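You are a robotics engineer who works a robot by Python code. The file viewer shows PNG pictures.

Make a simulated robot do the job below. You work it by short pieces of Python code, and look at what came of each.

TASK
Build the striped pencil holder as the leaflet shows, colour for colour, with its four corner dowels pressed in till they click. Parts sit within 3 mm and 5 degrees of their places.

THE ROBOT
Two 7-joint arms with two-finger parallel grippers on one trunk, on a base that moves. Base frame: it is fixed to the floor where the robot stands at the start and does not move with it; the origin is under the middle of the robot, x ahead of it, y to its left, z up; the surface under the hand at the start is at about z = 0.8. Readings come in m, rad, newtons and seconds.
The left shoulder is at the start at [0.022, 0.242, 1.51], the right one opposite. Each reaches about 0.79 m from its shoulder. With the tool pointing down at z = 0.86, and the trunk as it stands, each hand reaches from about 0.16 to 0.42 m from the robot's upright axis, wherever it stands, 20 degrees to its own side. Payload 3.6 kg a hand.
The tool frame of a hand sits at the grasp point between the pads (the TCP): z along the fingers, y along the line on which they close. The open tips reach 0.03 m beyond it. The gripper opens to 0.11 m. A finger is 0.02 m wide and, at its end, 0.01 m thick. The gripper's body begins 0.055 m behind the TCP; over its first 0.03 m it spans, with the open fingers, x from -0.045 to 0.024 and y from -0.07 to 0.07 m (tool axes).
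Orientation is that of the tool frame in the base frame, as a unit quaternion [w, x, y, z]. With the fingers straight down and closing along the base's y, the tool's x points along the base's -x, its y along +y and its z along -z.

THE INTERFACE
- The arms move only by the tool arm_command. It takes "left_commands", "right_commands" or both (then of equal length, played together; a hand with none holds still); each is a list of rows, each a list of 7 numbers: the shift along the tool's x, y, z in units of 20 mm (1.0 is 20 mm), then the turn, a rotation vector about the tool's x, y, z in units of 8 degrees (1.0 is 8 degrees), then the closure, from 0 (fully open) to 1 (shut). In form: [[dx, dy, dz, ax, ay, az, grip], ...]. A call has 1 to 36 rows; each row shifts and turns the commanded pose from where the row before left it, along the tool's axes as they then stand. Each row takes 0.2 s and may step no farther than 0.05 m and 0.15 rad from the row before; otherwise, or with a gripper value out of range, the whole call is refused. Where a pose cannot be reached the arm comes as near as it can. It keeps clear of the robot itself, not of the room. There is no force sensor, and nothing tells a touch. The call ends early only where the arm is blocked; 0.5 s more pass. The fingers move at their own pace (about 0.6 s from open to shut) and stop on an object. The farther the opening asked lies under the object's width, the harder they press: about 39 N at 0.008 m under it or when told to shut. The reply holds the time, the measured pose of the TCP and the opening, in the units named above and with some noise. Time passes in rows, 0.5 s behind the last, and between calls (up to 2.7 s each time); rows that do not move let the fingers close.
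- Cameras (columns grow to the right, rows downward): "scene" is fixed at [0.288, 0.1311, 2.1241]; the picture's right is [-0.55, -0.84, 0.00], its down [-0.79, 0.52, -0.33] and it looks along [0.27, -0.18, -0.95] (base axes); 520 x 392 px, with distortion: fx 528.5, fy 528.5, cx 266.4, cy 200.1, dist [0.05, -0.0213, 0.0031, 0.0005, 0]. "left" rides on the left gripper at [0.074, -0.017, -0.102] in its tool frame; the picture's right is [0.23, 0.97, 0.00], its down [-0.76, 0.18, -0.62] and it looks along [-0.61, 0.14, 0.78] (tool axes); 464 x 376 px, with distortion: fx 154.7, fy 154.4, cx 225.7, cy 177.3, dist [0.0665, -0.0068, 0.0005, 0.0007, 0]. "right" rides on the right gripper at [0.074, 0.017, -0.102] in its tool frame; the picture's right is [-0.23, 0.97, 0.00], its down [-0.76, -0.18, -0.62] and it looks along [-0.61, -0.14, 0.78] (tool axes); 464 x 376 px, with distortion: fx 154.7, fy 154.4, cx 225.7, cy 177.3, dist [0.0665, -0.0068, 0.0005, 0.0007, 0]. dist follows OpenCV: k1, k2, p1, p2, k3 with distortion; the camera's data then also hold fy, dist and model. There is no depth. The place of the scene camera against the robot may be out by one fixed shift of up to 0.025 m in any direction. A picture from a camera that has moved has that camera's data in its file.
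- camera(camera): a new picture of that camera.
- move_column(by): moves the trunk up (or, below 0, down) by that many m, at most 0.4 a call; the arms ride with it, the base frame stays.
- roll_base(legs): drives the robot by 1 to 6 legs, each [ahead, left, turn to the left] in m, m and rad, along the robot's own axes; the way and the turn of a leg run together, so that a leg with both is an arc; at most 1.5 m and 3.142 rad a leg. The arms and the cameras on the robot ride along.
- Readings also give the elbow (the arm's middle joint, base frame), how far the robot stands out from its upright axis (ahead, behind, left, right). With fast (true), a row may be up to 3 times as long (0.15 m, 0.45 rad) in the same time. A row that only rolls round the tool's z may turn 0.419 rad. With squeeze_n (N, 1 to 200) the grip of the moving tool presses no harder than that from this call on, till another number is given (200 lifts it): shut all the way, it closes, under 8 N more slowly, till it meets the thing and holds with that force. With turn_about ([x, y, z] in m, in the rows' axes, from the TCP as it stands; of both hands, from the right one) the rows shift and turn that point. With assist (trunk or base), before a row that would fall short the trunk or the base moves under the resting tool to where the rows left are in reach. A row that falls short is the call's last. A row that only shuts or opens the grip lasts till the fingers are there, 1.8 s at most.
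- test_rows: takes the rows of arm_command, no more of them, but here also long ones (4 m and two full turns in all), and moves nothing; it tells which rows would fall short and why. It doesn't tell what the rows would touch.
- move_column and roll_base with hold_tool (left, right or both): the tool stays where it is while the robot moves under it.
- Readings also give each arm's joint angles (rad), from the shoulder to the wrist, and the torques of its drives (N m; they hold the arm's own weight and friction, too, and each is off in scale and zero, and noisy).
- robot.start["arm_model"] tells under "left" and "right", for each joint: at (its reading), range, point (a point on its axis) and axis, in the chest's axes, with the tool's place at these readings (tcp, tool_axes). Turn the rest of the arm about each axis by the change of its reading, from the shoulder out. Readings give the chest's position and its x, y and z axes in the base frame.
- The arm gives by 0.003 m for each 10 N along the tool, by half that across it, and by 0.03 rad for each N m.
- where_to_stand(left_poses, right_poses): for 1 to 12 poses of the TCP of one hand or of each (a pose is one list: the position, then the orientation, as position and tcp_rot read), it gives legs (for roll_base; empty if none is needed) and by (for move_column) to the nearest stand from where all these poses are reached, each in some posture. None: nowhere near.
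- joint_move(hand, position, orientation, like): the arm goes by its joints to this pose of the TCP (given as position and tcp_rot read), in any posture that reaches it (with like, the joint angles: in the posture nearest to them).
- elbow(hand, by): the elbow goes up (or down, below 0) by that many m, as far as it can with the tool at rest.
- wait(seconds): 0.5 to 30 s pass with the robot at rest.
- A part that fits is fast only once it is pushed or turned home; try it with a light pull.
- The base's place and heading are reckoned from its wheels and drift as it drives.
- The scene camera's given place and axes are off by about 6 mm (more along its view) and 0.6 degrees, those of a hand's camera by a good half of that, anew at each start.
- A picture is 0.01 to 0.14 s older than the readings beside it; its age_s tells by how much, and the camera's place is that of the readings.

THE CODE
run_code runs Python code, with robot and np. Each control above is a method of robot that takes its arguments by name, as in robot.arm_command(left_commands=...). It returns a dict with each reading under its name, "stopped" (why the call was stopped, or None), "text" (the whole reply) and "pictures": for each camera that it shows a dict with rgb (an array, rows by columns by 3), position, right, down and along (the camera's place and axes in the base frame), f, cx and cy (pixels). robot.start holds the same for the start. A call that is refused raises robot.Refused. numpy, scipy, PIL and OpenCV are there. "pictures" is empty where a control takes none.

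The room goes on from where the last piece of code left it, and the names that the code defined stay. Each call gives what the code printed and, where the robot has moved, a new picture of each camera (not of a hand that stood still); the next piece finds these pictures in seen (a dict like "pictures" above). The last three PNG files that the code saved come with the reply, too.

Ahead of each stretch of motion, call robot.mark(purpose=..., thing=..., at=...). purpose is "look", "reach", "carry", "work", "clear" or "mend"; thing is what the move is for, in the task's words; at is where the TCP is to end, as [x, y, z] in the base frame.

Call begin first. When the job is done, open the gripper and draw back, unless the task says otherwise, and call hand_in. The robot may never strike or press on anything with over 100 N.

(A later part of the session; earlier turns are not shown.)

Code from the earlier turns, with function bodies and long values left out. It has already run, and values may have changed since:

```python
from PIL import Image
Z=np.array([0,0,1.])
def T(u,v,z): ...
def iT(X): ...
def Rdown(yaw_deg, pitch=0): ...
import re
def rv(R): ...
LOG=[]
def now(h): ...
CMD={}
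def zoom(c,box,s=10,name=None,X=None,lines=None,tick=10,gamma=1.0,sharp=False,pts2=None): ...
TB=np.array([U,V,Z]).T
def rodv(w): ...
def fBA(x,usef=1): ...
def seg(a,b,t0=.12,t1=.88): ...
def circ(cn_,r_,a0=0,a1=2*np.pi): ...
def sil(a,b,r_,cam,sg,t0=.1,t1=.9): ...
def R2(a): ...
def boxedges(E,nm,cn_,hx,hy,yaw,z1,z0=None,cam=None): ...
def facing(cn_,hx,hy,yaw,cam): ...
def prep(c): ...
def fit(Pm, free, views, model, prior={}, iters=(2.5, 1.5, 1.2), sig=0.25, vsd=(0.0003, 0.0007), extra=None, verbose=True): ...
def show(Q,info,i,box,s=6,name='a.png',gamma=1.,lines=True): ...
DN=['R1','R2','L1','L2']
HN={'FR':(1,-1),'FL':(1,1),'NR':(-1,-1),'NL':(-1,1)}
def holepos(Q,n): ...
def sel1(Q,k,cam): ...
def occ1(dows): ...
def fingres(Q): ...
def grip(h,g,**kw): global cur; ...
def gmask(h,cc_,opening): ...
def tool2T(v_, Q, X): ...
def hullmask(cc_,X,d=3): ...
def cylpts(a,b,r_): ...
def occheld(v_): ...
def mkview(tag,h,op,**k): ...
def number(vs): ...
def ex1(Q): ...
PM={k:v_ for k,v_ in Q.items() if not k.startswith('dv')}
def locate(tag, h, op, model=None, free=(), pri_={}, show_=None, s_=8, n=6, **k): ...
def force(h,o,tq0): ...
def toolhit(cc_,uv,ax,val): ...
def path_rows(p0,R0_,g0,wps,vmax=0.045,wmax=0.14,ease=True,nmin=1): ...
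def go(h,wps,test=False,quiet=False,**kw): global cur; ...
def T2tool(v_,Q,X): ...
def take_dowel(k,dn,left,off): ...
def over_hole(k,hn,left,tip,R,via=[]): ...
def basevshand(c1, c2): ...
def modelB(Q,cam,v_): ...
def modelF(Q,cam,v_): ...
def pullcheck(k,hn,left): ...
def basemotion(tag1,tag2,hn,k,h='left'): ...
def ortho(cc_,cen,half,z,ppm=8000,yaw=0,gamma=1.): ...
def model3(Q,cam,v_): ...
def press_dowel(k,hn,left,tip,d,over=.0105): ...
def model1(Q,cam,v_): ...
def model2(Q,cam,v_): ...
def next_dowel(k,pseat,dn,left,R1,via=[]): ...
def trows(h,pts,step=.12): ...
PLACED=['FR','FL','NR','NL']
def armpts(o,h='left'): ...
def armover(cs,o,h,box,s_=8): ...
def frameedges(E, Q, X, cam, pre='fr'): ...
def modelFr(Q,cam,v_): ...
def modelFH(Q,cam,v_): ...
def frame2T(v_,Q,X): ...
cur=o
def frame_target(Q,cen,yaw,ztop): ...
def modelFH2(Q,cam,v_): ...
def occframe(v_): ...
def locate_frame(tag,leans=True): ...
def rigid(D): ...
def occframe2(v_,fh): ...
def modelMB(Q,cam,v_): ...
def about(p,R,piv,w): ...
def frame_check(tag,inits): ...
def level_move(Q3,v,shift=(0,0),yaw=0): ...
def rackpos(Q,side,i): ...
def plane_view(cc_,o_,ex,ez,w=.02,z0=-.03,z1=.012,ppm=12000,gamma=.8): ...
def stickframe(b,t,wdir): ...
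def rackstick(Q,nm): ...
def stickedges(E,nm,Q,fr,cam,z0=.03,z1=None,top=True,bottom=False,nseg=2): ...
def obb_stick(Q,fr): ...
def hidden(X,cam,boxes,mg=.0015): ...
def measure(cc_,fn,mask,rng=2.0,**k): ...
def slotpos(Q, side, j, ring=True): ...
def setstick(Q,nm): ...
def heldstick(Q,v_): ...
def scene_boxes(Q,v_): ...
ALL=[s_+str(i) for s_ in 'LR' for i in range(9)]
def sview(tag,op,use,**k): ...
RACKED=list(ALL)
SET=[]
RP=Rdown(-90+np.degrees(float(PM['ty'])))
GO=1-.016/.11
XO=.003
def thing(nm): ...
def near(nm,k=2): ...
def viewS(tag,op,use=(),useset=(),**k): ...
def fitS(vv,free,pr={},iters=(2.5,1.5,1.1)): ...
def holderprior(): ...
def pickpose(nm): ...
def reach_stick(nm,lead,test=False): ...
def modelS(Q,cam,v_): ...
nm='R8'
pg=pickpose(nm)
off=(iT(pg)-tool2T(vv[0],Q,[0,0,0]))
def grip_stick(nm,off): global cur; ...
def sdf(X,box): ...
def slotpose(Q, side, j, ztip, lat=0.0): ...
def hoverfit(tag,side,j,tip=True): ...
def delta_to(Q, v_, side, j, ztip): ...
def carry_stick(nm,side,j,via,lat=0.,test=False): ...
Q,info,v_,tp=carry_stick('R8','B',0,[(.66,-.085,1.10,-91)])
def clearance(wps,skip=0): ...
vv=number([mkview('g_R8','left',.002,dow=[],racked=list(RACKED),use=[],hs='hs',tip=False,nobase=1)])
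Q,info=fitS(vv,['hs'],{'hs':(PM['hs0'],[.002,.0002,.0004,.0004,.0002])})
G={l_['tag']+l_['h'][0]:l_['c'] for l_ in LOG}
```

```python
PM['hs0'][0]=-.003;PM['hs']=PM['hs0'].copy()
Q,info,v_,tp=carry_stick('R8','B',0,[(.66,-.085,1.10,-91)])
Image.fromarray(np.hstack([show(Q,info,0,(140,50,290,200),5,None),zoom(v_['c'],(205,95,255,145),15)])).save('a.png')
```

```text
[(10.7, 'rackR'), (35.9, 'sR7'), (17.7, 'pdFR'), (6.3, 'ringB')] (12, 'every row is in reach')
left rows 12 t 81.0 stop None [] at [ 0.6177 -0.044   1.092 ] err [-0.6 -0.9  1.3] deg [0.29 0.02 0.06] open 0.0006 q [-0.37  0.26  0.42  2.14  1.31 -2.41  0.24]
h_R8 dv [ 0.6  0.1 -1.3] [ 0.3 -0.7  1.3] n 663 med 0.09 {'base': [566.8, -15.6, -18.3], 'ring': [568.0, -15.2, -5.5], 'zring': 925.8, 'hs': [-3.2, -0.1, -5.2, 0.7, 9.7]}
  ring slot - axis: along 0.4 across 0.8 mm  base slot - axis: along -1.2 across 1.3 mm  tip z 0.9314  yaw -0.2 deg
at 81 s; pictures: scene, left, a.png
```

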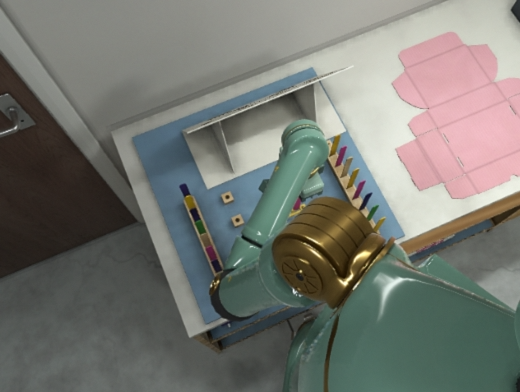

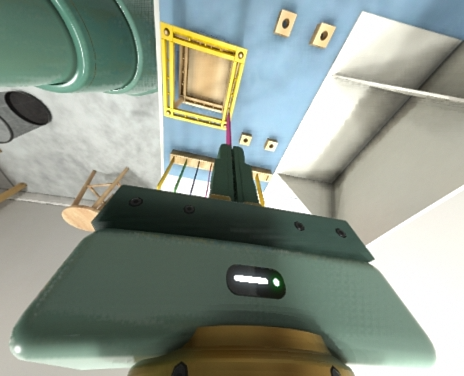

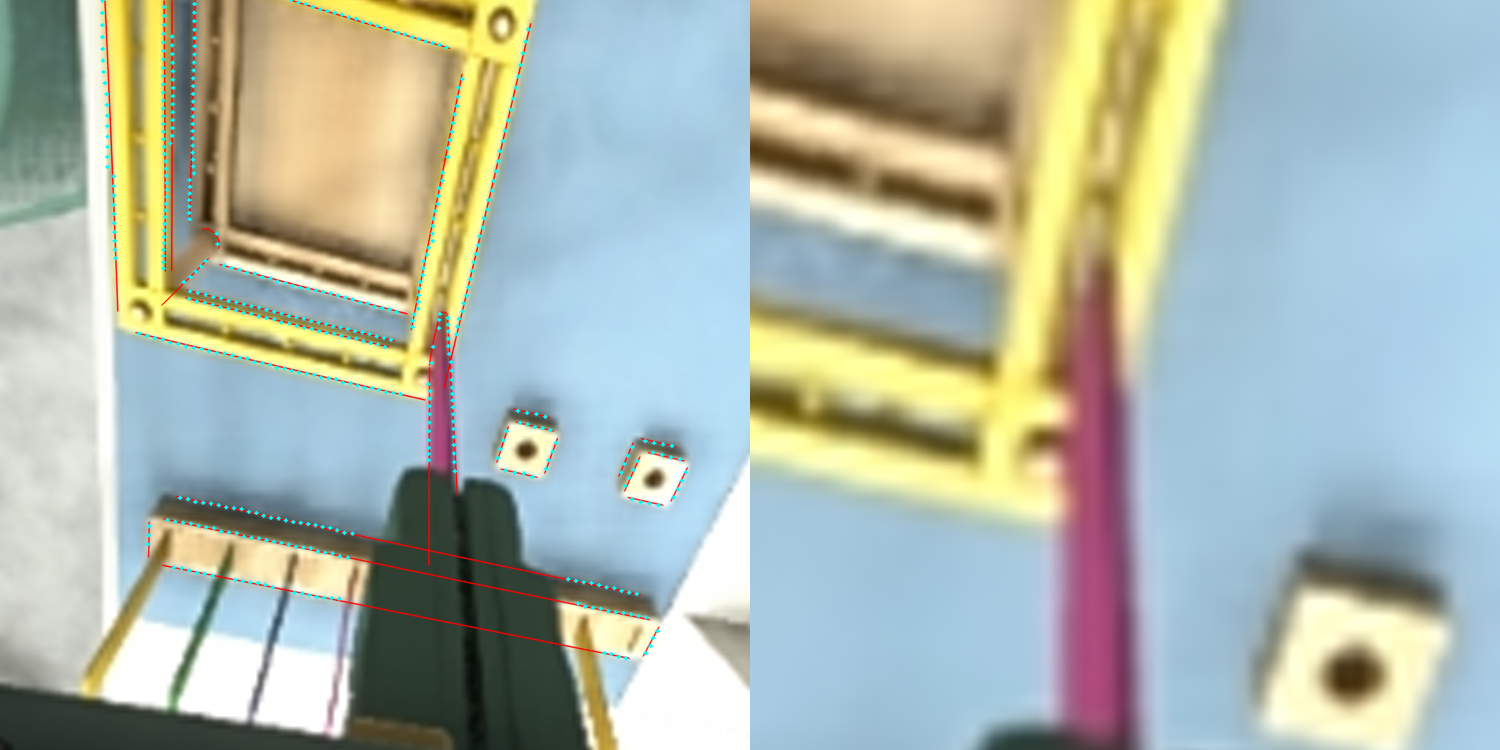

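```python
PM['zring']=Q['zring'];tq=cur['left_joint torques']
def lower(Q,v_,side,j,z0,zs,tag=None,tip=True):
    wp=[]
    for z,sp in zs:
        p,R=delta_to(Q,v_,side,j,z);wp.append((p,R,1,sp))
    o=go('left',wp);print('F',force('left',o,tq))
    if tag: return hoverfit(tag,side,j,tip)
Q,info,v_,tp=lower(Q,v_,'B',0,tp[2],[(.9285,.01),(.9135,.005),(.900,.015)],'i_R8',tip=False)
Image.fromarray(np.hstack([show(Q,info,0,(140,30,290,180),5,None),zoom(v_['c'],(205,95,255,145),15)])).save('a.png')
```

```text
left rows 6 t 82.8 stop None [] at [ 0.6186 -0.0398  1.0591] err [ 0.7  0.5 -0.2] deg [ 0.08 -0.23 -0.08] open 0.0006 q [-0.4   0.24  0.4   2.05  1.15 -2.19  0.06]
F [ 3.2 -1.4 -3.1]
i_R8 dv [-1.2 -0.6 -1. ] [-0.7  0.4  1. ] n 714 med 0.1 {'base': [567.0, -15.9, -13.5], 'ring': [567.6, -14.9, 1.6], 'zring': 926.2, 'hs': [-3.1, -0.1, -5.0, 0.6, 9.7]}
  ring slot - axis: along 0.4 across -0.0 mm  base slot - axis: along 0.1 across -0.2 mm  tip z 0.8990  yaw 0.4 deg
at 83 s; pictures: scene, left, a.png
```

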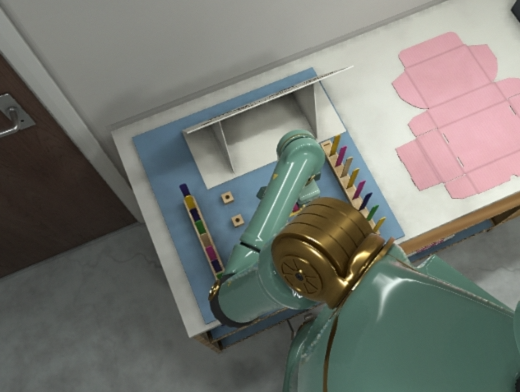

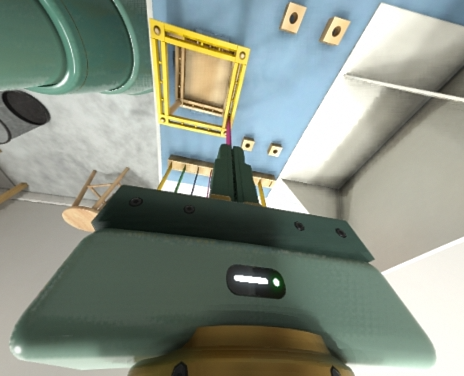

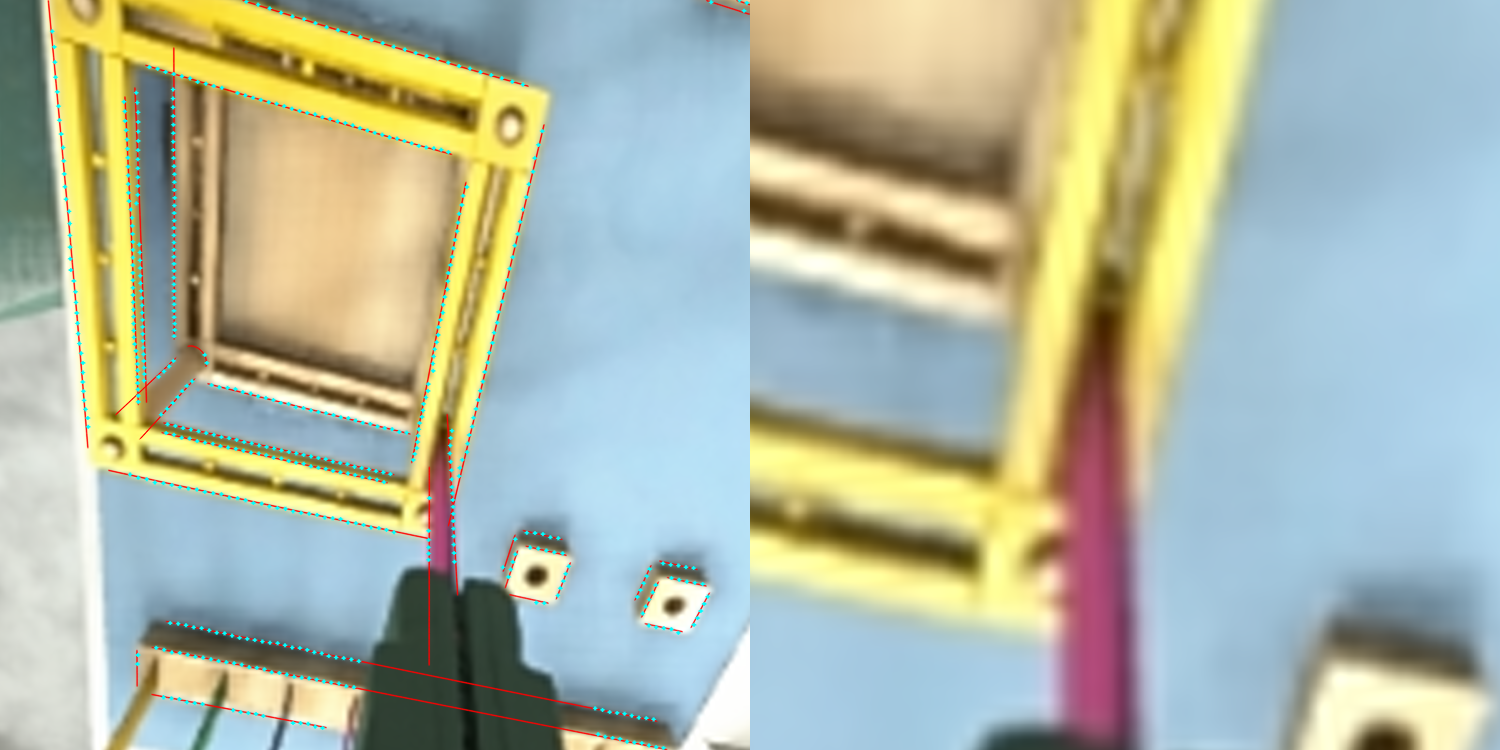

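```python
Q,info,v_,tp=lower(Q,v_,'B',0,tp[2],[(.829,.025)],'j_R8',tip=False)
Image.fromarray(np.hstack([show(Q,info,0,(130,20,300,190),4.4,None)[:740],zoom(v_['c'],(205,105,255,155),15)[:740]])).save('a.png')
```

```text
left rows 4 t 83.9 stop None [] at [ 0.6174 -0.0421  0.9878] err [ 0.6 -1.4 -1.5] deg [ 0.31 -0.06 -0.08] open 0.0006 q [-0.39  0.24  0.32  1.82  0.93 -1.84 -0.13]
F [ 1.8 -0.3 -0.1]
j_R8 dv [-0.6  0.2 -0. ] [-1.2 -1.8  0.6] n 754 med 0.11 {'base': [567.1, -16.0, -9.9], 'ring': [567.9, -15.4, 3.2], 'zring': 926.0, 'hs': [-3.0, -0.0, -5.1, 0.3, 9.7]}
  ring slot - axis: along 0.4 across 0.0 mm  base slot - axis: along 0.6 across -0.2 mm  tip z 0.8286  yaw 0.2 deg
at 84 s; pictures: scene, left, a.png
```

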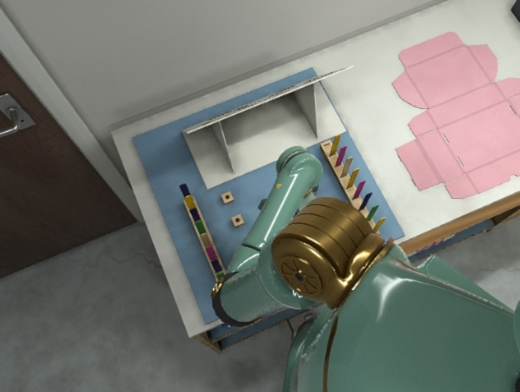

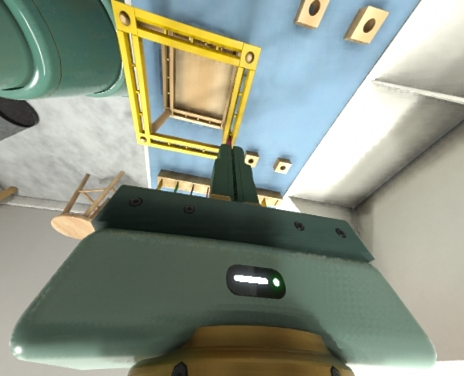

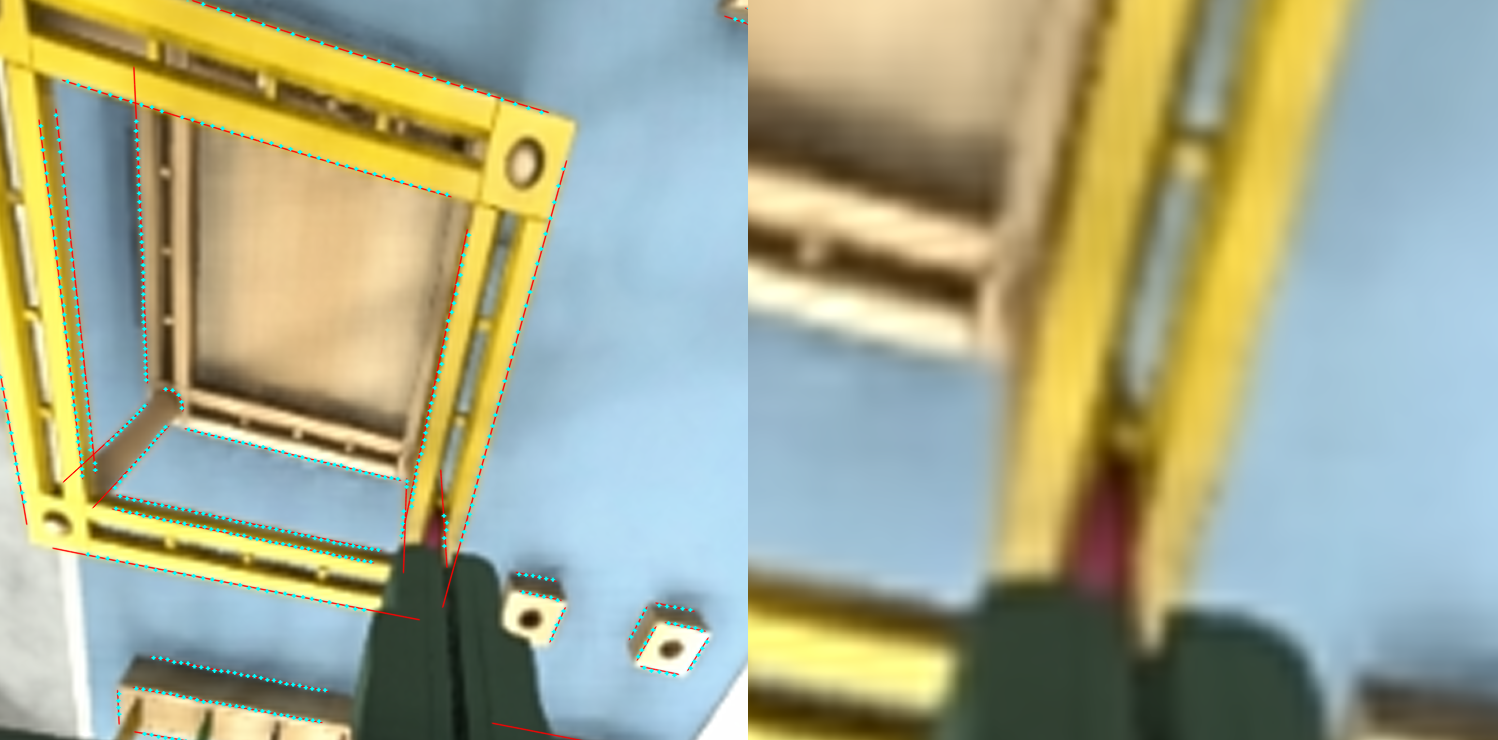

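```python
Q,info,v_,tp=lower(Q,v_,'B',0,tp[2],[(.8135,.005)],'k_R8',tip=False)
G={l_['tag']+l_['h'][0]:l_['c'] for l_ in LOG}
Image.fromarray(np.hstack([zoom(G['j_R8l'],(200,105,260,185),10,gamma=.7),zoom(v_['c'],(200,105,260,185),10,gamma=.7)])).save('a.png')
```

```text
left rows 4 t 85.1 stop None [] at [ 0.6181 -0.0419  0.9736] err [ 1.6 -1.2 -0.6] deg [0.22 0.14 0.15] open 0.0006 q [-0.38  0.22  0.32  1.77  0.89 -1.78 -0.17]
F [ 3.2 -0.9 -1. ]
Traceback (most recent call last):
  File "code69", line 33, in hoverfit
    vv0=number([{k:x for k,x in vv[0].items()}]);Q,info=fitS(vv,['base','ring','zring','hs'],{**pr,'zring':(PM['zring'],.0005)},iters=(2.2,1.4,1.0))
                                                        ~~~~^^^^^^^^^^^^^^^^^^^^^^^^^^^^^^^^^^^^^^^^^^^^^^^^^^^^^^^^^^^^^^^^^^^^^^^^^^^^^^^^^^^^^^^^
  File "code66", line 11, in fitS
    Q,info=fit(PM,free,vv,modelS,pr,iters=iters,vsd=(.0012,.002),verbose=False)
           ~~~^^^^^^^^^^^^^^^^^^^^^^^^^^^^^^^^^^^^^^^^^^^^^^^^^^^^^^^^^^^^^^^^^
  File "code26", line 83, in fit
    Q=unpack(x);rs=[vres(Q,i) for i in range(len(views))];r0=np.concatenate(rs);p0=pres(Q);st_=np.r_[0,np.cumsum([len(a) for a in rs])]
                    ~~~~^^^^^
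  File "code26", line 75, in vres
    X=np.vstack([E[k](m[k][0]) for k in m]);q=np.vstack([m[k][1] for k in m]);n=np.vstack([m[k][2] for k in m])
                 ~^^^
KeyError: 'ringit2'
at 85 s; pictures: scene, left
```

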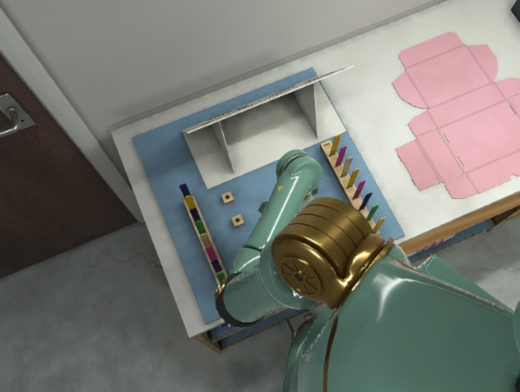

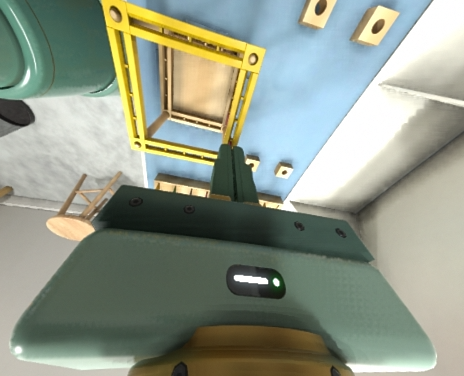

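```python
def frameedges(E,Q,X,cam,pre='fr'):
    fa,fi,fh,ft=float(Q['fa']),float(Q['fi']),float(Q['hp']),float(Q['ft']);o_=X(np.zeros((1,3)))[0];Rf=(X(np.eye(3))-o_).T;cl=Rf.T@(cam-o_)
    def W(f,skip=False):
        g_=lambda t:X(f(t));g_.skip=skip;return g_
    for i,(nx,ny) in enumerate(((1,0),(0,-1),(-1,0),(0,1))):
        n=np.array([nx,ny,0.]);tt=np.array([-ny,nx,0.]);dist=cl@n
        zo=-ft if dist>fa else 0;zi=-ft if dist<fi else 0
        E[pre+'o%d'%i]=W(seg(n*fa-tt*fa+[0,0,zo],n*fa+tt*fa+[0,0,zo],.05,.95),fa+.008<dist<fa+.04);E[pre+'i%d'%i]=W(seg(n*fi-tt*fi+[0,0,zi],n*fi+tt*fi+[0,0,zi],.06,.94),fi-.04<dist<fi-.008)
        E[pre+'ot%d'%i]=W(seg(n*fa-tt*fa,n*fa+tt*fa,.05,.95),dist<fa+.05)
        E[pre+'it%d'%i]=W(seg(n*fi-tt*fi,n*fi+tt*fi,.08,.92),dist>fi-.07)
    for k,(a,b) in HN.items(): E[pre+'h'+k]=W(circ([a*fh,b*fh,0],Q['fhr']))
def stickedges(E,nm,Q,fr,cam,z0=.03,z1=None,top=True,bottom=False,nseg=2):
    o_,M=fr;w,t,L=float(Q['sw'])/2,float(Q['stk'])/2,float(Q['sl']);cl=M.T@(cam-o_);z1=L-w if z1 is None else z1
    C=np.array([(w,t),(w,-t),(-w,-t),(-w,t)]);d0=-cl[:2]/np.linalg.norm(cl[:2]);dd=C-cl[:2];ang=np.arctan2(d0[0]*dd[:,1]-d0[1]*dd[:,0],dd@d0)
    W=lambda f:(lambda tt:f(tt)@M.T+o_)
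    for j,k in enumerate((ang.argmin(),ang.argmax())):
        for m in range(nseg): E['%s_e%d%d'%(nm,j,m)]=W(seg(np.r_[C[k],z0],np.r_[C[k],z1],m/nseg,(m+1)/nseg))
    def arc(zc,sg):
        def f(tt):
            a=.15+tt*(np.pi-.3);n=np.stack([np.cos(a),0*a,sg*np.sin(a)],1);X=n*w+[0,0,zc]
            vis_=((cl-X)*n).sum(1)/np.linalg.norm(cl-X,axis=1);X[:,1]=-np.sign(cl[1])*t*np.tanh(vis_*15);return X
        return W(f)
    if top: E[nm+'_top']=arc(L-w,1)
    if bottom: E[nm+'_bot']=arc(w,-1)
def modelS(Q,cam,v_):
    E=model3(Q,cam,v_)
    if v_.get('ring'):
        rg=Q['ring'];frameedges(E,Q,lambda X:X@R2(rg[2]).T+[rg[0],rg[1],Q['zring']],cam,'ring')
        for n in HN: E.pop('psh'+n,None);E.pop('ringh'+n,None)
    for side in 'LR':
        for k in [k for k in E if re.match('rk%s[tb][13]'%side,k)]:
            f=E.pop(k)
            for m in range(3): E[k+'_%d'%m]=(lambda t,f=f,m=m:f((t+m)/3*1.25-.125))
    for nm in v_.get('use',v_.get('racked',[])): stickedges(E,'s'+nm,Q,rackstick(Q,nm),cam)
    for nm in v_.get('useset',[]): stickedges(E,'s'+nm,Q,setstick(Q,nm),cam,z0=.015)
    if 'hs' in v_: stickedges(E,'held',Q,heldstick(Q,v_),cam,z0=.009,z1=.128,top=False,bottom=v_.get('tip',True))
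    cache={}
    def boxes(k):
        if 'B' not in cache: cache['B']=scene_boxes(Q,v_)
        return [b for n,b in cache['B'].items() if not(k.startswith(n) or (k.startswith('ring') and n.startswith('ring')) or (k[:4]=='hole' and n=='pd'+k[4:]) or (k[:2]=='sh' and n=='dw'+k[2:]) or (k[:3]=='psh' and n=='pd'+k[3:]))]
    for k in list(E):
        g_=(lambda t,f=E[k]:f(t));g_.skip=getattr(E[k],'skip',False);g_.boxes=(lambda k=k:boxes(k));E[k]=g_
    return E
_measure3=measure
def measure(cc_,fn,mask,rng=2.0,**k): return None if getattr(fn,'skip',False) else _measure3(cc_,fn,mask,rng,**k)
Q,info,v_,tp=hoverfit('k_R8','B',0,False)
G={l_['tag']+l_['h'][0]:l_['c'] for l_ in LOG}
Image.fromarray(np.hstack([zoom(G[t],(205,115,255,195),10,gamma=.6) for t in ('g_R8l','j_R8l','k_R8l')])).save('a.png')
```

```text
k_R8 dv [-1.6  0.2 -0.1] [-0.9 -2.9  2.1] n 663 med 0.11 {'base': [567.3, -16.1, -7.4], 'ring': [568.1, -15.5, 2.3], 'zring': 926.2, 'hs': [-3.0, 0.0, -5.1, 0.0, 9.7]}
  ring slot - axis: along -0.2 across -0.3 mm  base slot - axis: along 0.2 across -0.9 mm  tip z 0.8144  yaw -0.2 deg
at 85 s; pictures: a.png
```

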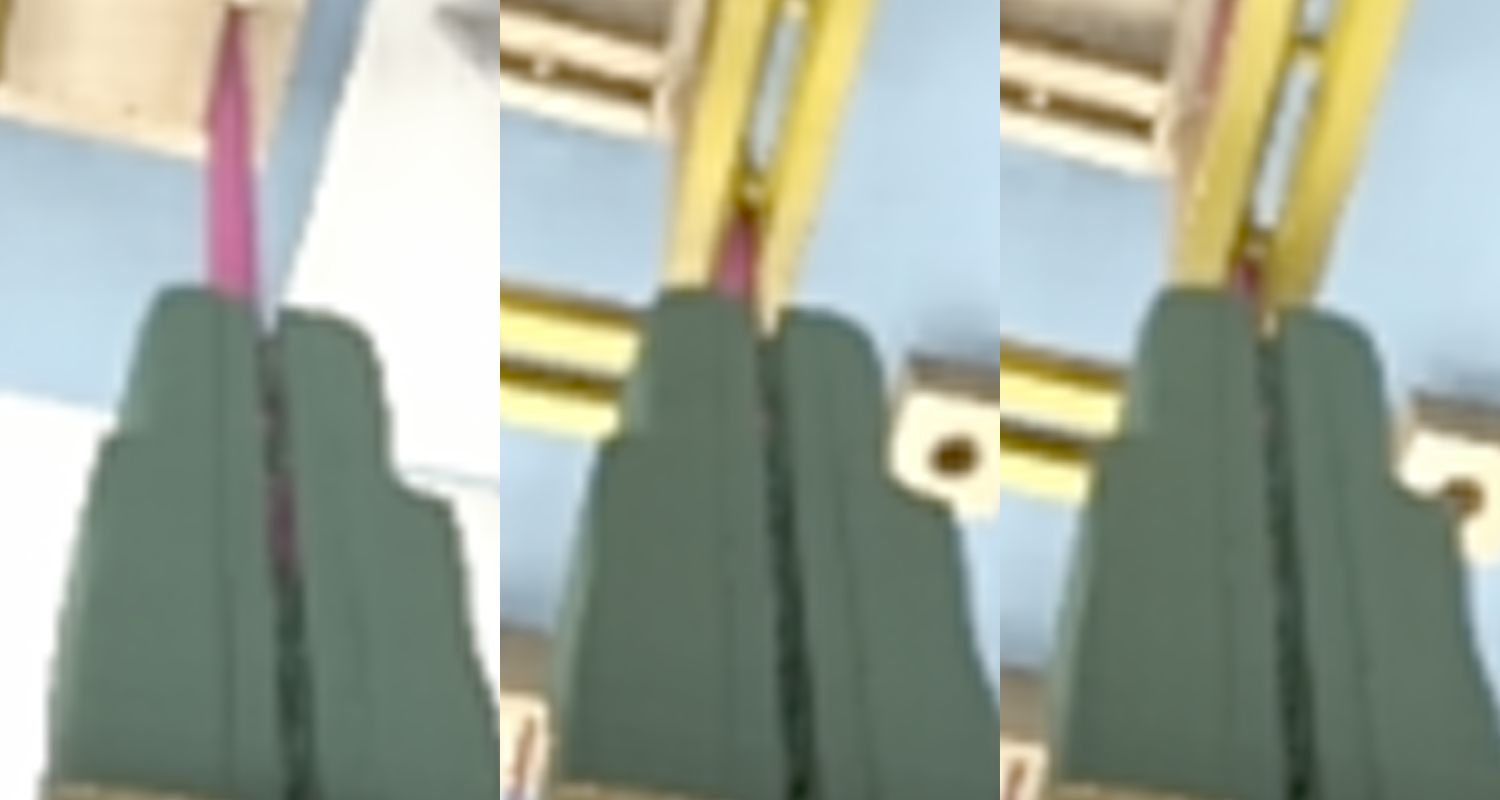

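```python
def release(nm,side,j):
    p,R,g=CMD['left'];robot.mark(purpose='clear',thing=thing(nm),at=[float(x) for x in p+Z*.034])
    grip('left',GO);sn='S%s%d'%(side,j);SET.append(sn);PM['s'+sn]=np.zeros(3);WHO[sn]=nm
    vv=viewS('r_'+nm,.016,useset=[sn])
    Q,info=fitS(vv,['base','ring','s'+sn],{**holderprior(),'s'+sn:(np.zeros(3),[.0006,.0006,.003])},iters=(2.2,1.4,1.0))
    for k in ('base','ring'): PM[k]=Q[k]
    print('   top z',float(setstick(Q,sn)[0][2]+Q['sl']),'+-',info['sd']['s'+sn][2])
    return Q,info
WHO={}
def leave():
    p,R,g=CMD['left'];return [(p+Z*.02,R,GO,.02),(p+Z*.042,R,GO,.025)]
def reach_stick(nm,lead,test=False):
    pg=pickpose(nm);wp=lead+[(pg+Z*.040,RP,GO,.045),(pg,RP,GO,.02)]
    r_=go('left',wp,test=True)
    if test or 'every row' not in r_[1]: print(r_);return None
    robot.mark(purpose='reach',thing=thing(nm),at=[float(x) for x in pg]);go('left',wp)
    vv=viewS('p_'+nm,.016,use=[]);Q,info=fitS(vv,['base','ring'],holderprior())
    off=(iT(pg)-tool2T(vv[0],Q,[0,0,0]));print('off',np.round(off*1000,1));return off,Q,info
Q,info=release('R8','B',0);a=show(Q,info,0,(190,100,270,200),8,None)
off,Q,info=reach_stick('L8',leave())
Image.fromarray(np.hstack([a,show(Q,info,0,(90,0,290,200),4,None)])).save('a.png')
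```

```text
grip 0.8545454545454545 open 0.0157 stopped None t 85.6
r_R8 dv [-0.1  1.1 -0.8] [-0.3 -2.9  1.7] n 646 med 0.12 {'base': [567.4, -15.9, -6.8], 'ring': [568.0, -15.4, 2.2], 'sSB0': [0.1, -0.1, 1.2]}
   top z 0.9634100781018474 +- 0.001174364795306692
left rows 11 t 88.3 stop None [] at [0.7845 0.1841 0.965 ] err [ 1.1  2.4 -1.3] deg [0.06 0.08 0.19] open 0.0157 q [-0.44  0.57  0.73  1.09  1.18 -1.45 -0.97]
p_L8 dv [-0.8 -1.5  0.9] [-1.3  0.7 -0.5] n 725 med 0.14 {'base': [567.3, -15.5, -6.0], 'ring': [567.8, -15.2, -1.7]}
off [-0.3 -0.9  0.4]
at 88 s; pictures: scene, left, a.png
```

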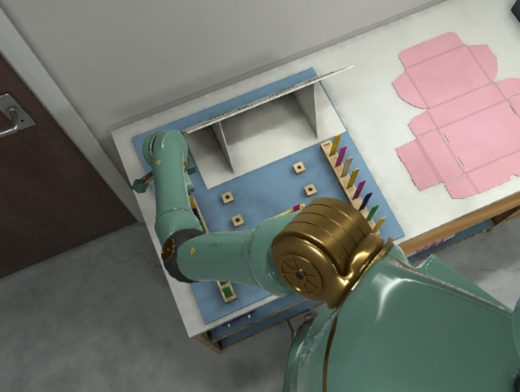

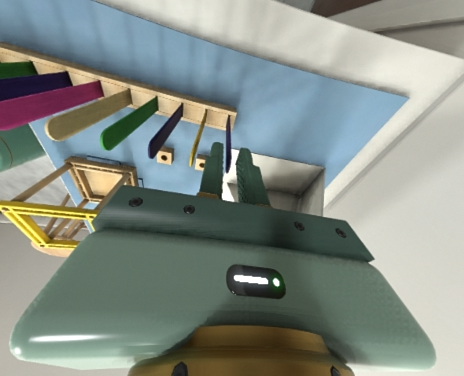

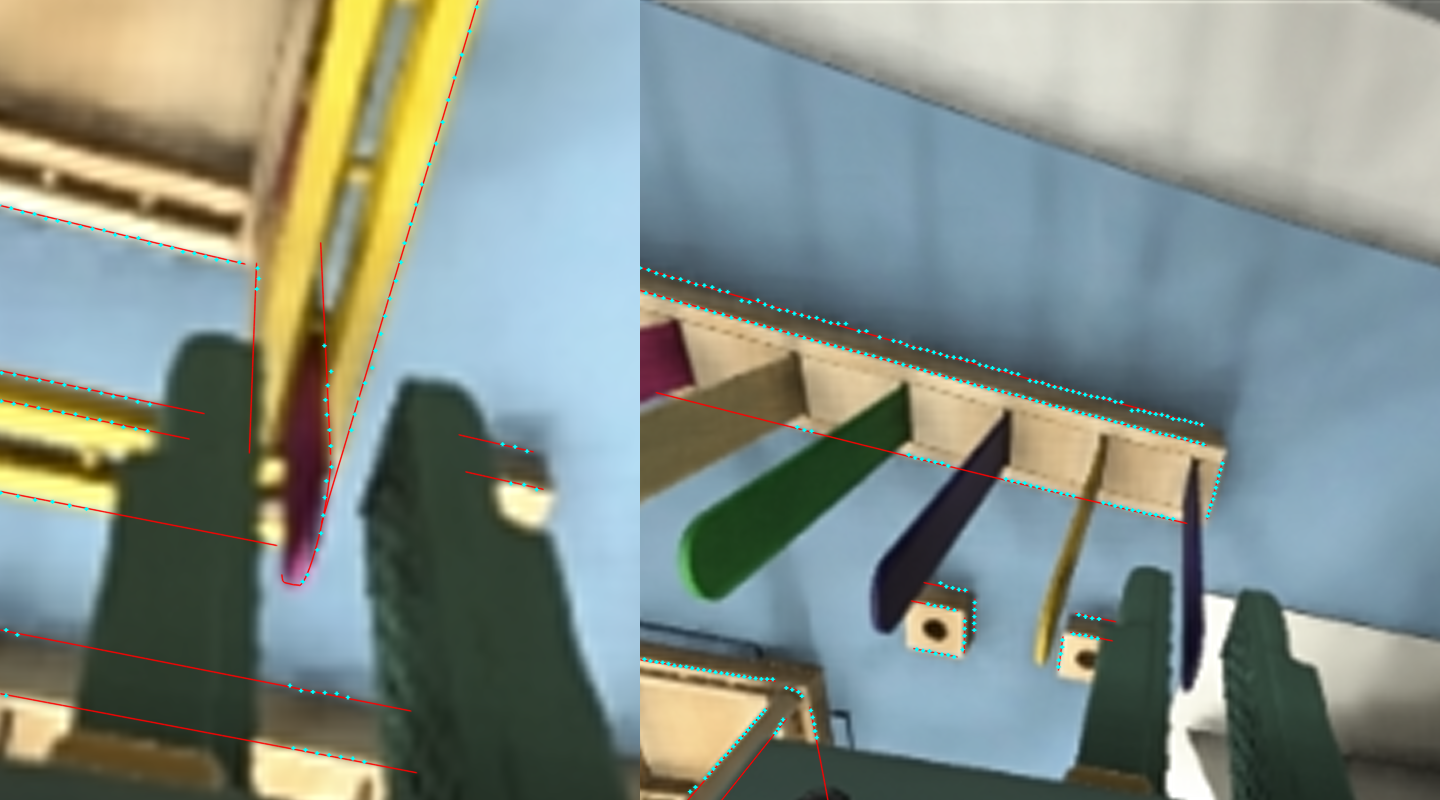

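```python
def grip_stick(nm,off):
    global cur
    p,R,g=CMD['left'];d=T(off[0],off[1],0) if (abs(off[0])>.0009 or abs(off[1])>.0013) else None
    rows=([] if d is None else path_rows(p,R,g,[(p+d,R,g)]))+[[0,0,0,0,0,0,1]]
    o=robot.arm_command(left_commands=rows);cur=o;CMD['left']=(p if d is None else p+d,R,1);print('open',o['left_opening'],o['stopped'])
    vv=viewS('g_'+nm,.002,use=[]);Q,info=fitS(vv,['base','ring'],holderprior())
    tip=T2tool(vv[0],Q,rackpos(PM,nm[0],int(nm[1]))+[0,0,float(PM['zm'])]);print('tip in tool',np.round(tip*1000,1))
    xt=.5*tip[0]+.5*(-XO+(0 if d is not None else off[1]))
    RACKED.remove(nm);PM['hs']=np.array([xt,0,tip[0],.0003,tip[2]-PM['sl']]);PM['hs0']=PM['hs'].copy()
def pics(Q,info,v_,box=(140,40,290,190),b2=(205,95,255,145)):
    Image.fromarray(np.hstack([show(Q,info,0,box,4,None),zoom(v_['c'],b2,12)])).save('a.png')
grip_stick('L8',off)
Q,info,v_,tp=carry_stick('L8','B',1,[(.665,.02,1.10,-90)],lat=.002);pics(Q,info,v_)
```

```text
open 0.0008 None
g_L8 dv [ 0.1 -1.   0.6] [-1.  -1.5 -1.2] n 734 med 0.14 {'base': [567.2, -15.6, -6.5], 'ring': [567.6, -15.4, -1.0]}
tip in tool [ -3.    0.8 159. ]
[(10.9, 'rackL'), (40.2, 'sL7'), (4.3, 'sSB0'), (4.3, 'sSB0')] (13, 'every row is in reach')
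left rows 13 t 92.3 stop None [] at [ 0.6186 -0.0205  1.0877] err [ 1.4 -2.4 -2.7] deg [ 0.19 -0.21 -0.09] open 0.0008 q [-0.55  0.42  0.39  2.17  1.3  -2.13  0.22]
h_L8 dv [-1.2  0.5  0.2] [ 0.2 -0.7  1.4] n 521 med 0.11 {'base': [567.4, -15.9, -10.1], 'ring': [567.9, -15.2, -0.4], 'zring': 926.3, 'hs': [-3.4, 0.0, -3.1, 1.3, 9.5]}
  ring slot - axis: along -0.5 across 2.0 mm  base slot - axis: along -0.9 across 3.0 mm  tip z 0.9290  yaw -0.2 deg
at 92 s; pictures: scene, left, a.png
```

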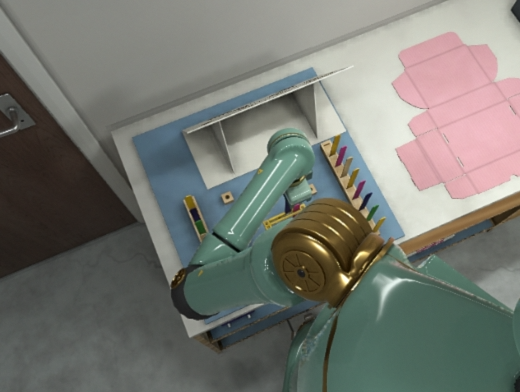

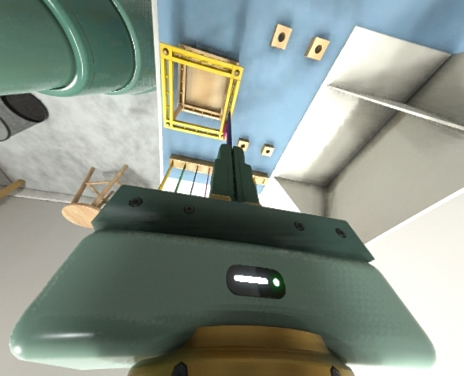

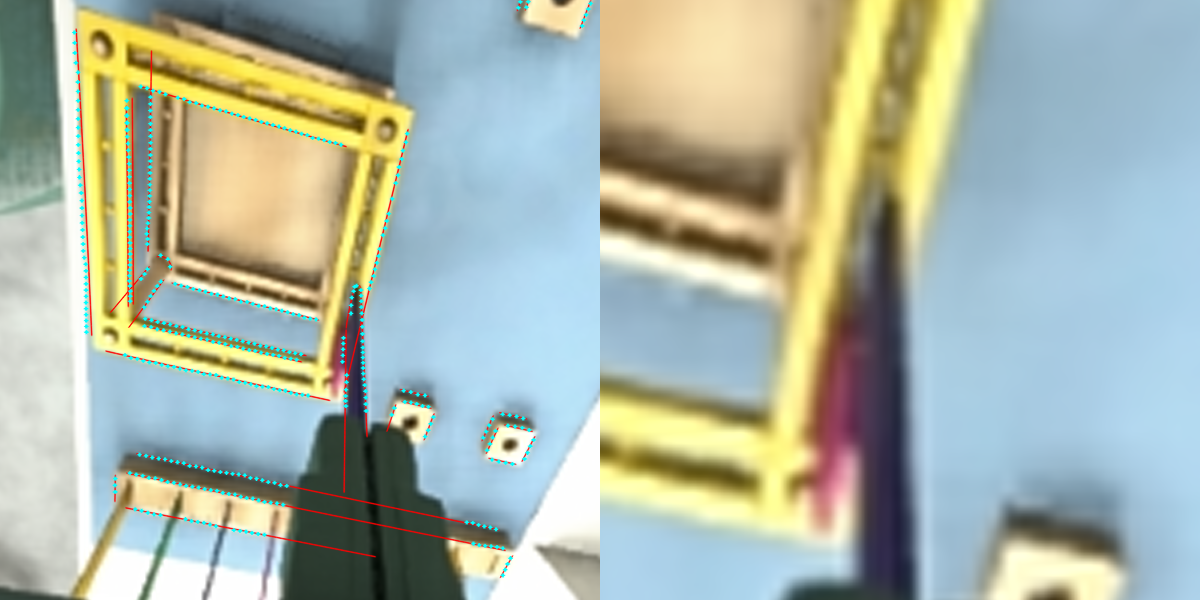

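```python
def thread(nm,side,j,Q,v_,tp):
    global tq
    tq=cur['left_joint torques']
    return lower(Q,v_,side,j,tp[2],[(min(max(tp[2]-.001,.9285),.931),.01),(.9265,.01),(.9135,.0045),(.895,.02),(.829,.028)],'j_'+nm,tip=False)
def seat(nm,side,j,Q,v_,tp):
    lower(Q,v_,side,j,tp[2],[(.8135,.005)]);pm=now('left')[0];e=(pm-CMD['left'][0])[2]
    if e>.0035: print('NOT HOME',e);return None
    return release(nm,side,j)
Q,info,v_,tp=thread('L8','B',1,Q,v_,tp);pics(Q,info,v_,(130,30,290,180),(205,105,255,155))
```

```text
left rows 9 t 94.5 stop None [] at [ 0.6158 -0.0204  0.9899] err [-0.3 -1.2 -0.5] deg [ 0.15 -0.09  0.17] open 0.0008 q [-0.48  0.34  0.29  1.85  0.99 -1.74 -0.1 ]
F [0.9 1.  1.2]
j_L8 dv [-0.4  0.  -1.1] [-0.2 -1.4 -0.5] n 563 med 0.11 {'base': [567.5, -15.6, -13.6], 'ring': [567.1, -14.9, 2.5], 'zring': 926.0, 'hs': [-3.3, 0.1, -2.9, 1.2, 9.5]}
  ring slot - axis: along -0.3 across -0.1 mm  base slot - axis: along -0.6 across -1.2 mm  tip z 0.8298  yaw -0.4 deg
at 94 s; pictures: scene, left, a.png
```

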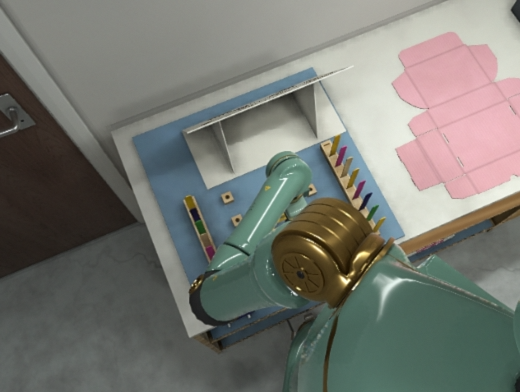

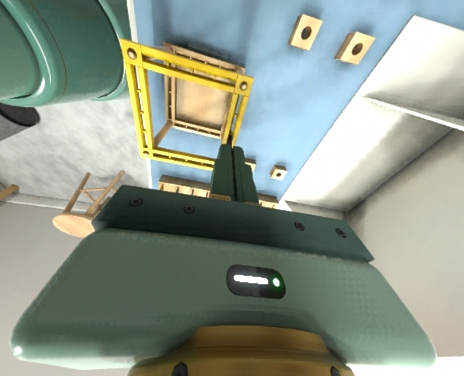

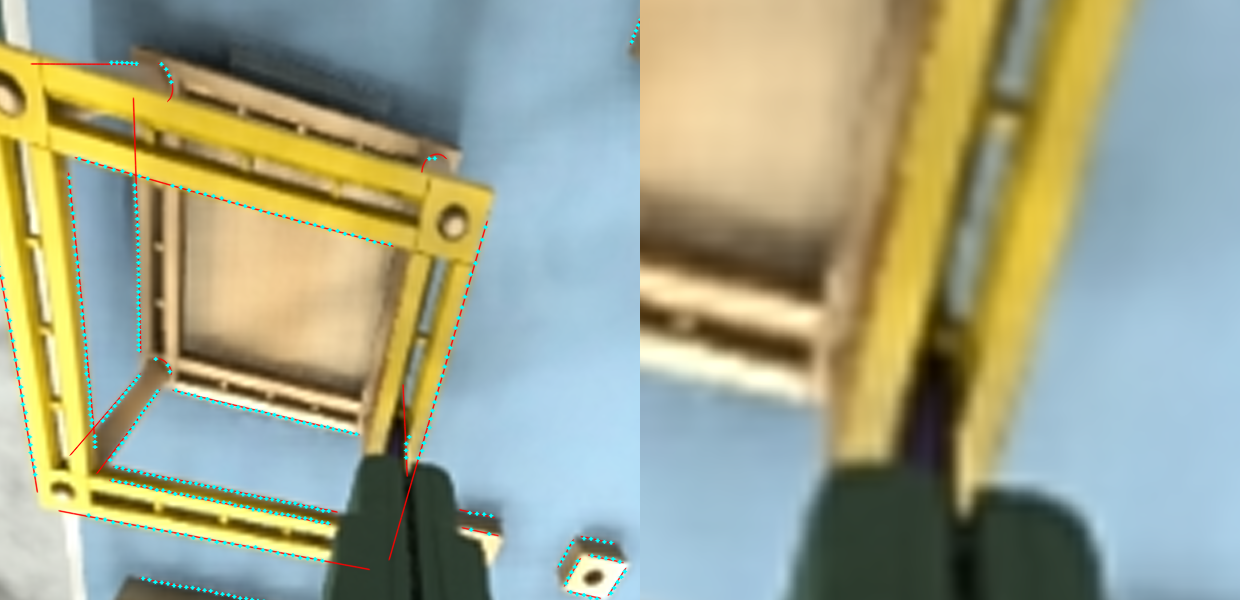

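```python
def hoverfit(tag,side,j,tip=True):
    vv=viewS(tag,.002,hs='hs',tip=tip);pr=holderprior();pr['hs']=(PM['hs0'],[.0006,.0002,.0005,.0015 if tip else .0004,.0002])
    Q,info=fitS(vv,['base','ring','zring','hs'],{**pr,'zring':(PM['zring'],.0005)},iters=(2.2,1.4,1.0))
    o_,M=heldstick(Q,vv[0]);ERR.clear()
    for ring in (True,False):
        c_,wd=slotpos(Q,side,j,ring);X=o_+M[:,2]*(c_[2]-o_[2])/M[2,2];e=c_-X;ERR.append((e@wd,e@np.cross([0,0,1],wd)));print('  %s slot - axis: along %.1f across %.1f mm'%('ring' if ring else 'base',ERR[-1][0]*1000,ERR[-1][1]*1000),end='')
    print('  tip z %.4f  yaw %.1f deg'%(o_[2],np.degrees(np.arcsin(np.cross(M[:,0],wd)[2]))),'held pts',sum(len(m[0]) for k,m in info['M'][0].items() if k.startswith('held')))
    for k in ('base','ring','hs'): PM[k]=Q[k]
    if tip: PM['hs0']=Q['hs'].copy()
    return Q,info,vv[0],o_
ERR=[]
Q,info=seat('L8','B',1,Q,v_,tp);a=show(Q,info,0,(190,100,270,200),6,None)
off,Q,info=reach_stick('L6',leave())
grip_stick('L6',off)
Q,info,v_,tp=carry_stick('L6','B',2,[(.65,.04,1.10,-90)],lat=.002)
Image.fromarray(np.hstack([a,show(Q,info,0,(140,40,290,190),4,None),zoom(v_['c'],(210,95,250,145),12)])).save('a.png')
```

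```text
left rows 4 t 95.6 stop None [] at [ 0.6158 -0.0205  0.9718] err [ 0.2 -0.9 -2.2] deg [0.18 0.24 0.01] open 0.0008 q [-0.47  0.32  0.28  1.79  0.94 -1.67 -0.16]
F [-0.6  3.4  5. ]
grip 0.8545454545454545 open 0.0157 stopped None t 96.1
r_L8 dv [ 0.3  0.3 -1.4] [ 0.1 -2.5  1.8] n 551 med 0.11 {'base': [568.2, -15.8, -13.9], 'ring': [567.7, -15.0, 3.9], 'sSB1': [-0.4, -0.1, 2.6]}
   top z 0.9648745241475468 +- 0.0013787431971894288
left rows 10 t 98.6 stop None [] at [0.7162 0.1823 0.9657] err [ 0.6 -0.8 -0.6] deg [-0.07  0.31  0.27] open 0.0157 q [-0.67  0.47  0.67  1.4   1.2  -1.4  -0.81]
p_L6 dv [-0.3 -0.3  0.1] [ 0.1 -1.5 -2.4] n 466 med 0.14 {'base': [567.9, -15.6, -12.1], 'ring': [567.8, -14.8, 1.4]}
off [-0.3  1.   0.5]
open 0.0009 None
g_L6 dv [-0.2 -0.8  0.9] [-0.6 -1.5 -1.6] n 480 med 0.13 {'base': [567.7, -15.6, -9.5], 'ring': [567.6, -14.8, 1.6]}
tip in tool [ -1.9   0.8 158.8]
[(11.0, 'rackL'), (31.2, 'ringB'), (4.2, 'sSB1'), (4.2, 'sSB1')] (12, 'every row is in reach')
left rows 12 t 102.0 stop None [] at [0.6149 0.0017 1.0885] err [ 0.4 -0.2 -1.8] deg [ 0.19 -0.02  0.16] open 0.0009 q [-0.69  0.53  0.39  2.2   1.28 -1.94  0.21]
h_L6 dv [-0.3 -0.6 -0.1] [-1.1  0.9  0.5] n 494 med 0.11 {'base': [568.3, -15.9, -14.6], 'ring': [566.1, -14.9, 4.3], 'zring': 926.1, 'hs': [-2.0, 0.0, -2.0, 1.2, 9.3]}
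  ring slot - axis: along -1.4 across 2.5 mm  base slot - axis: along -1.9 across 1.4 mm  tip z 0.9296  yaw -0.2 deg held pts 37
at 102 s; pictures: scene, left, a.png
```

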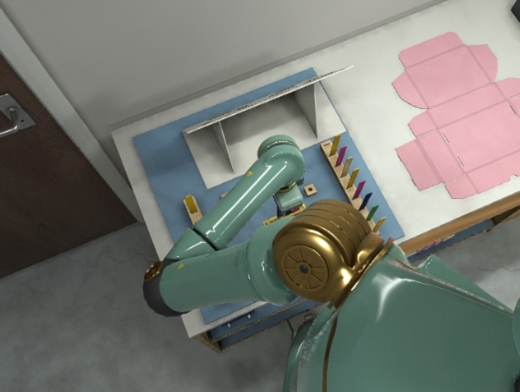

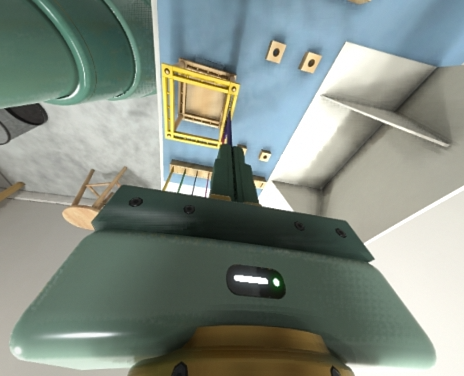

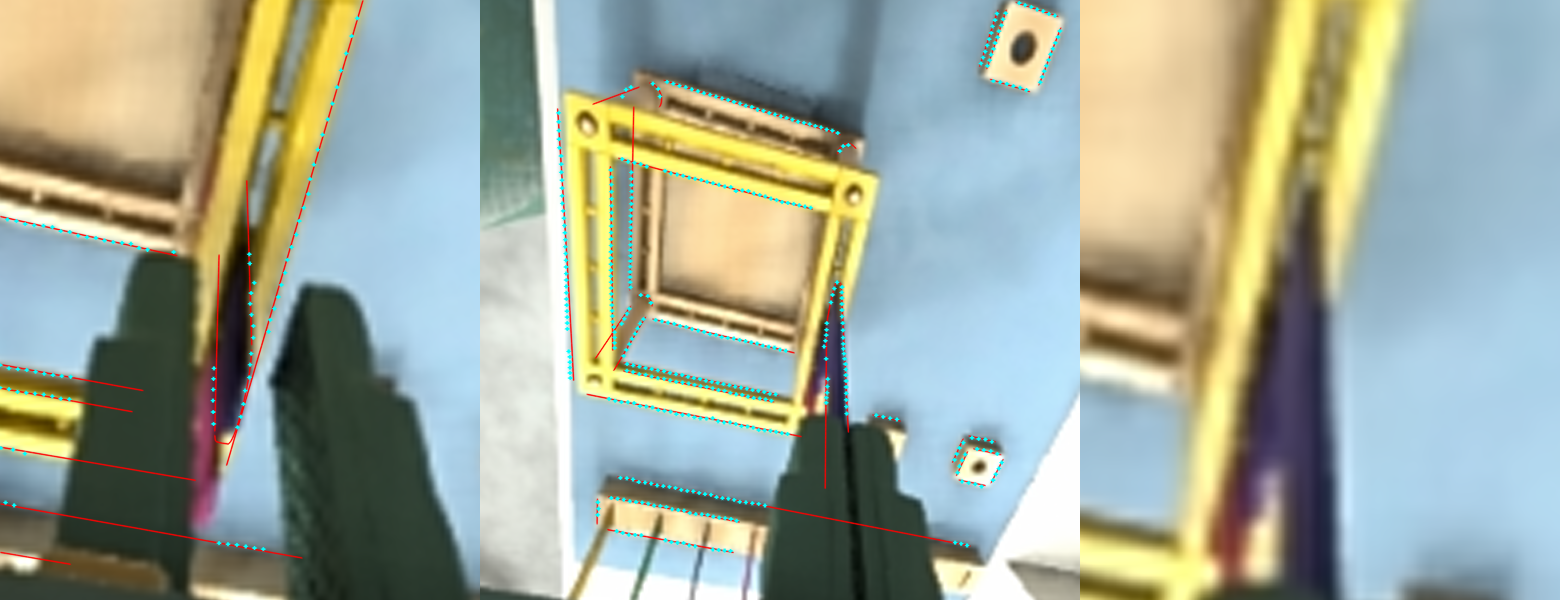

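```python
def ringlines(Q):
    ls=[]
    for sd in 'BFLR':
        a,wd=slotpos(Q,sd,0);b,_=slotpos(Q,sd,3);ls.append((np.linspace(a-wd*.01,b+wd*.01,10)@TB.T,(0,0,255)))
    return ls
def detail(Q,info,box,s_=12):
    cc_=info['cams'][0];E=info['model'](Q,iT(cc_['position']),info['views'][0]);m=info['M'][0]
    return zoom(cc_,box,s_,None,lines=[E[k](np.linspace(0,1,24))@TB.T for k in m]+ringlines(Q),pts2=np.vstack([m[k][1] for k in m]))
Image.fromarray(detail(Q,info,(150,55,255,155))).save('a.png')
i0=0
for k,m in info['M'][0].items():
    r_=info['rs'][0][i0:i0+len(m[0])];i0+=len(m[0])
    if re.match('ring|base|held',k): print(k,len(r_),np.round(np.median(r_),2),end=' | ')
```

```text
baset1 23 0.01 | baset2 21 0.08 | baset3 30 0.07 | ringo1 31 -0.15 | ringi1 26 -0.06 | ringit1 25 0.15 | ringo2 37 -0.24 | ringi2 30 -0.01 | ringi3 31 -0.03 | held_e00 7 -0.05 | held_e01 3 0.09 | held_e10 9 -0.06 | held_e11 13 -0.05 | held_bot 5 0.02 |
at 102 s; pictures: a.png
```

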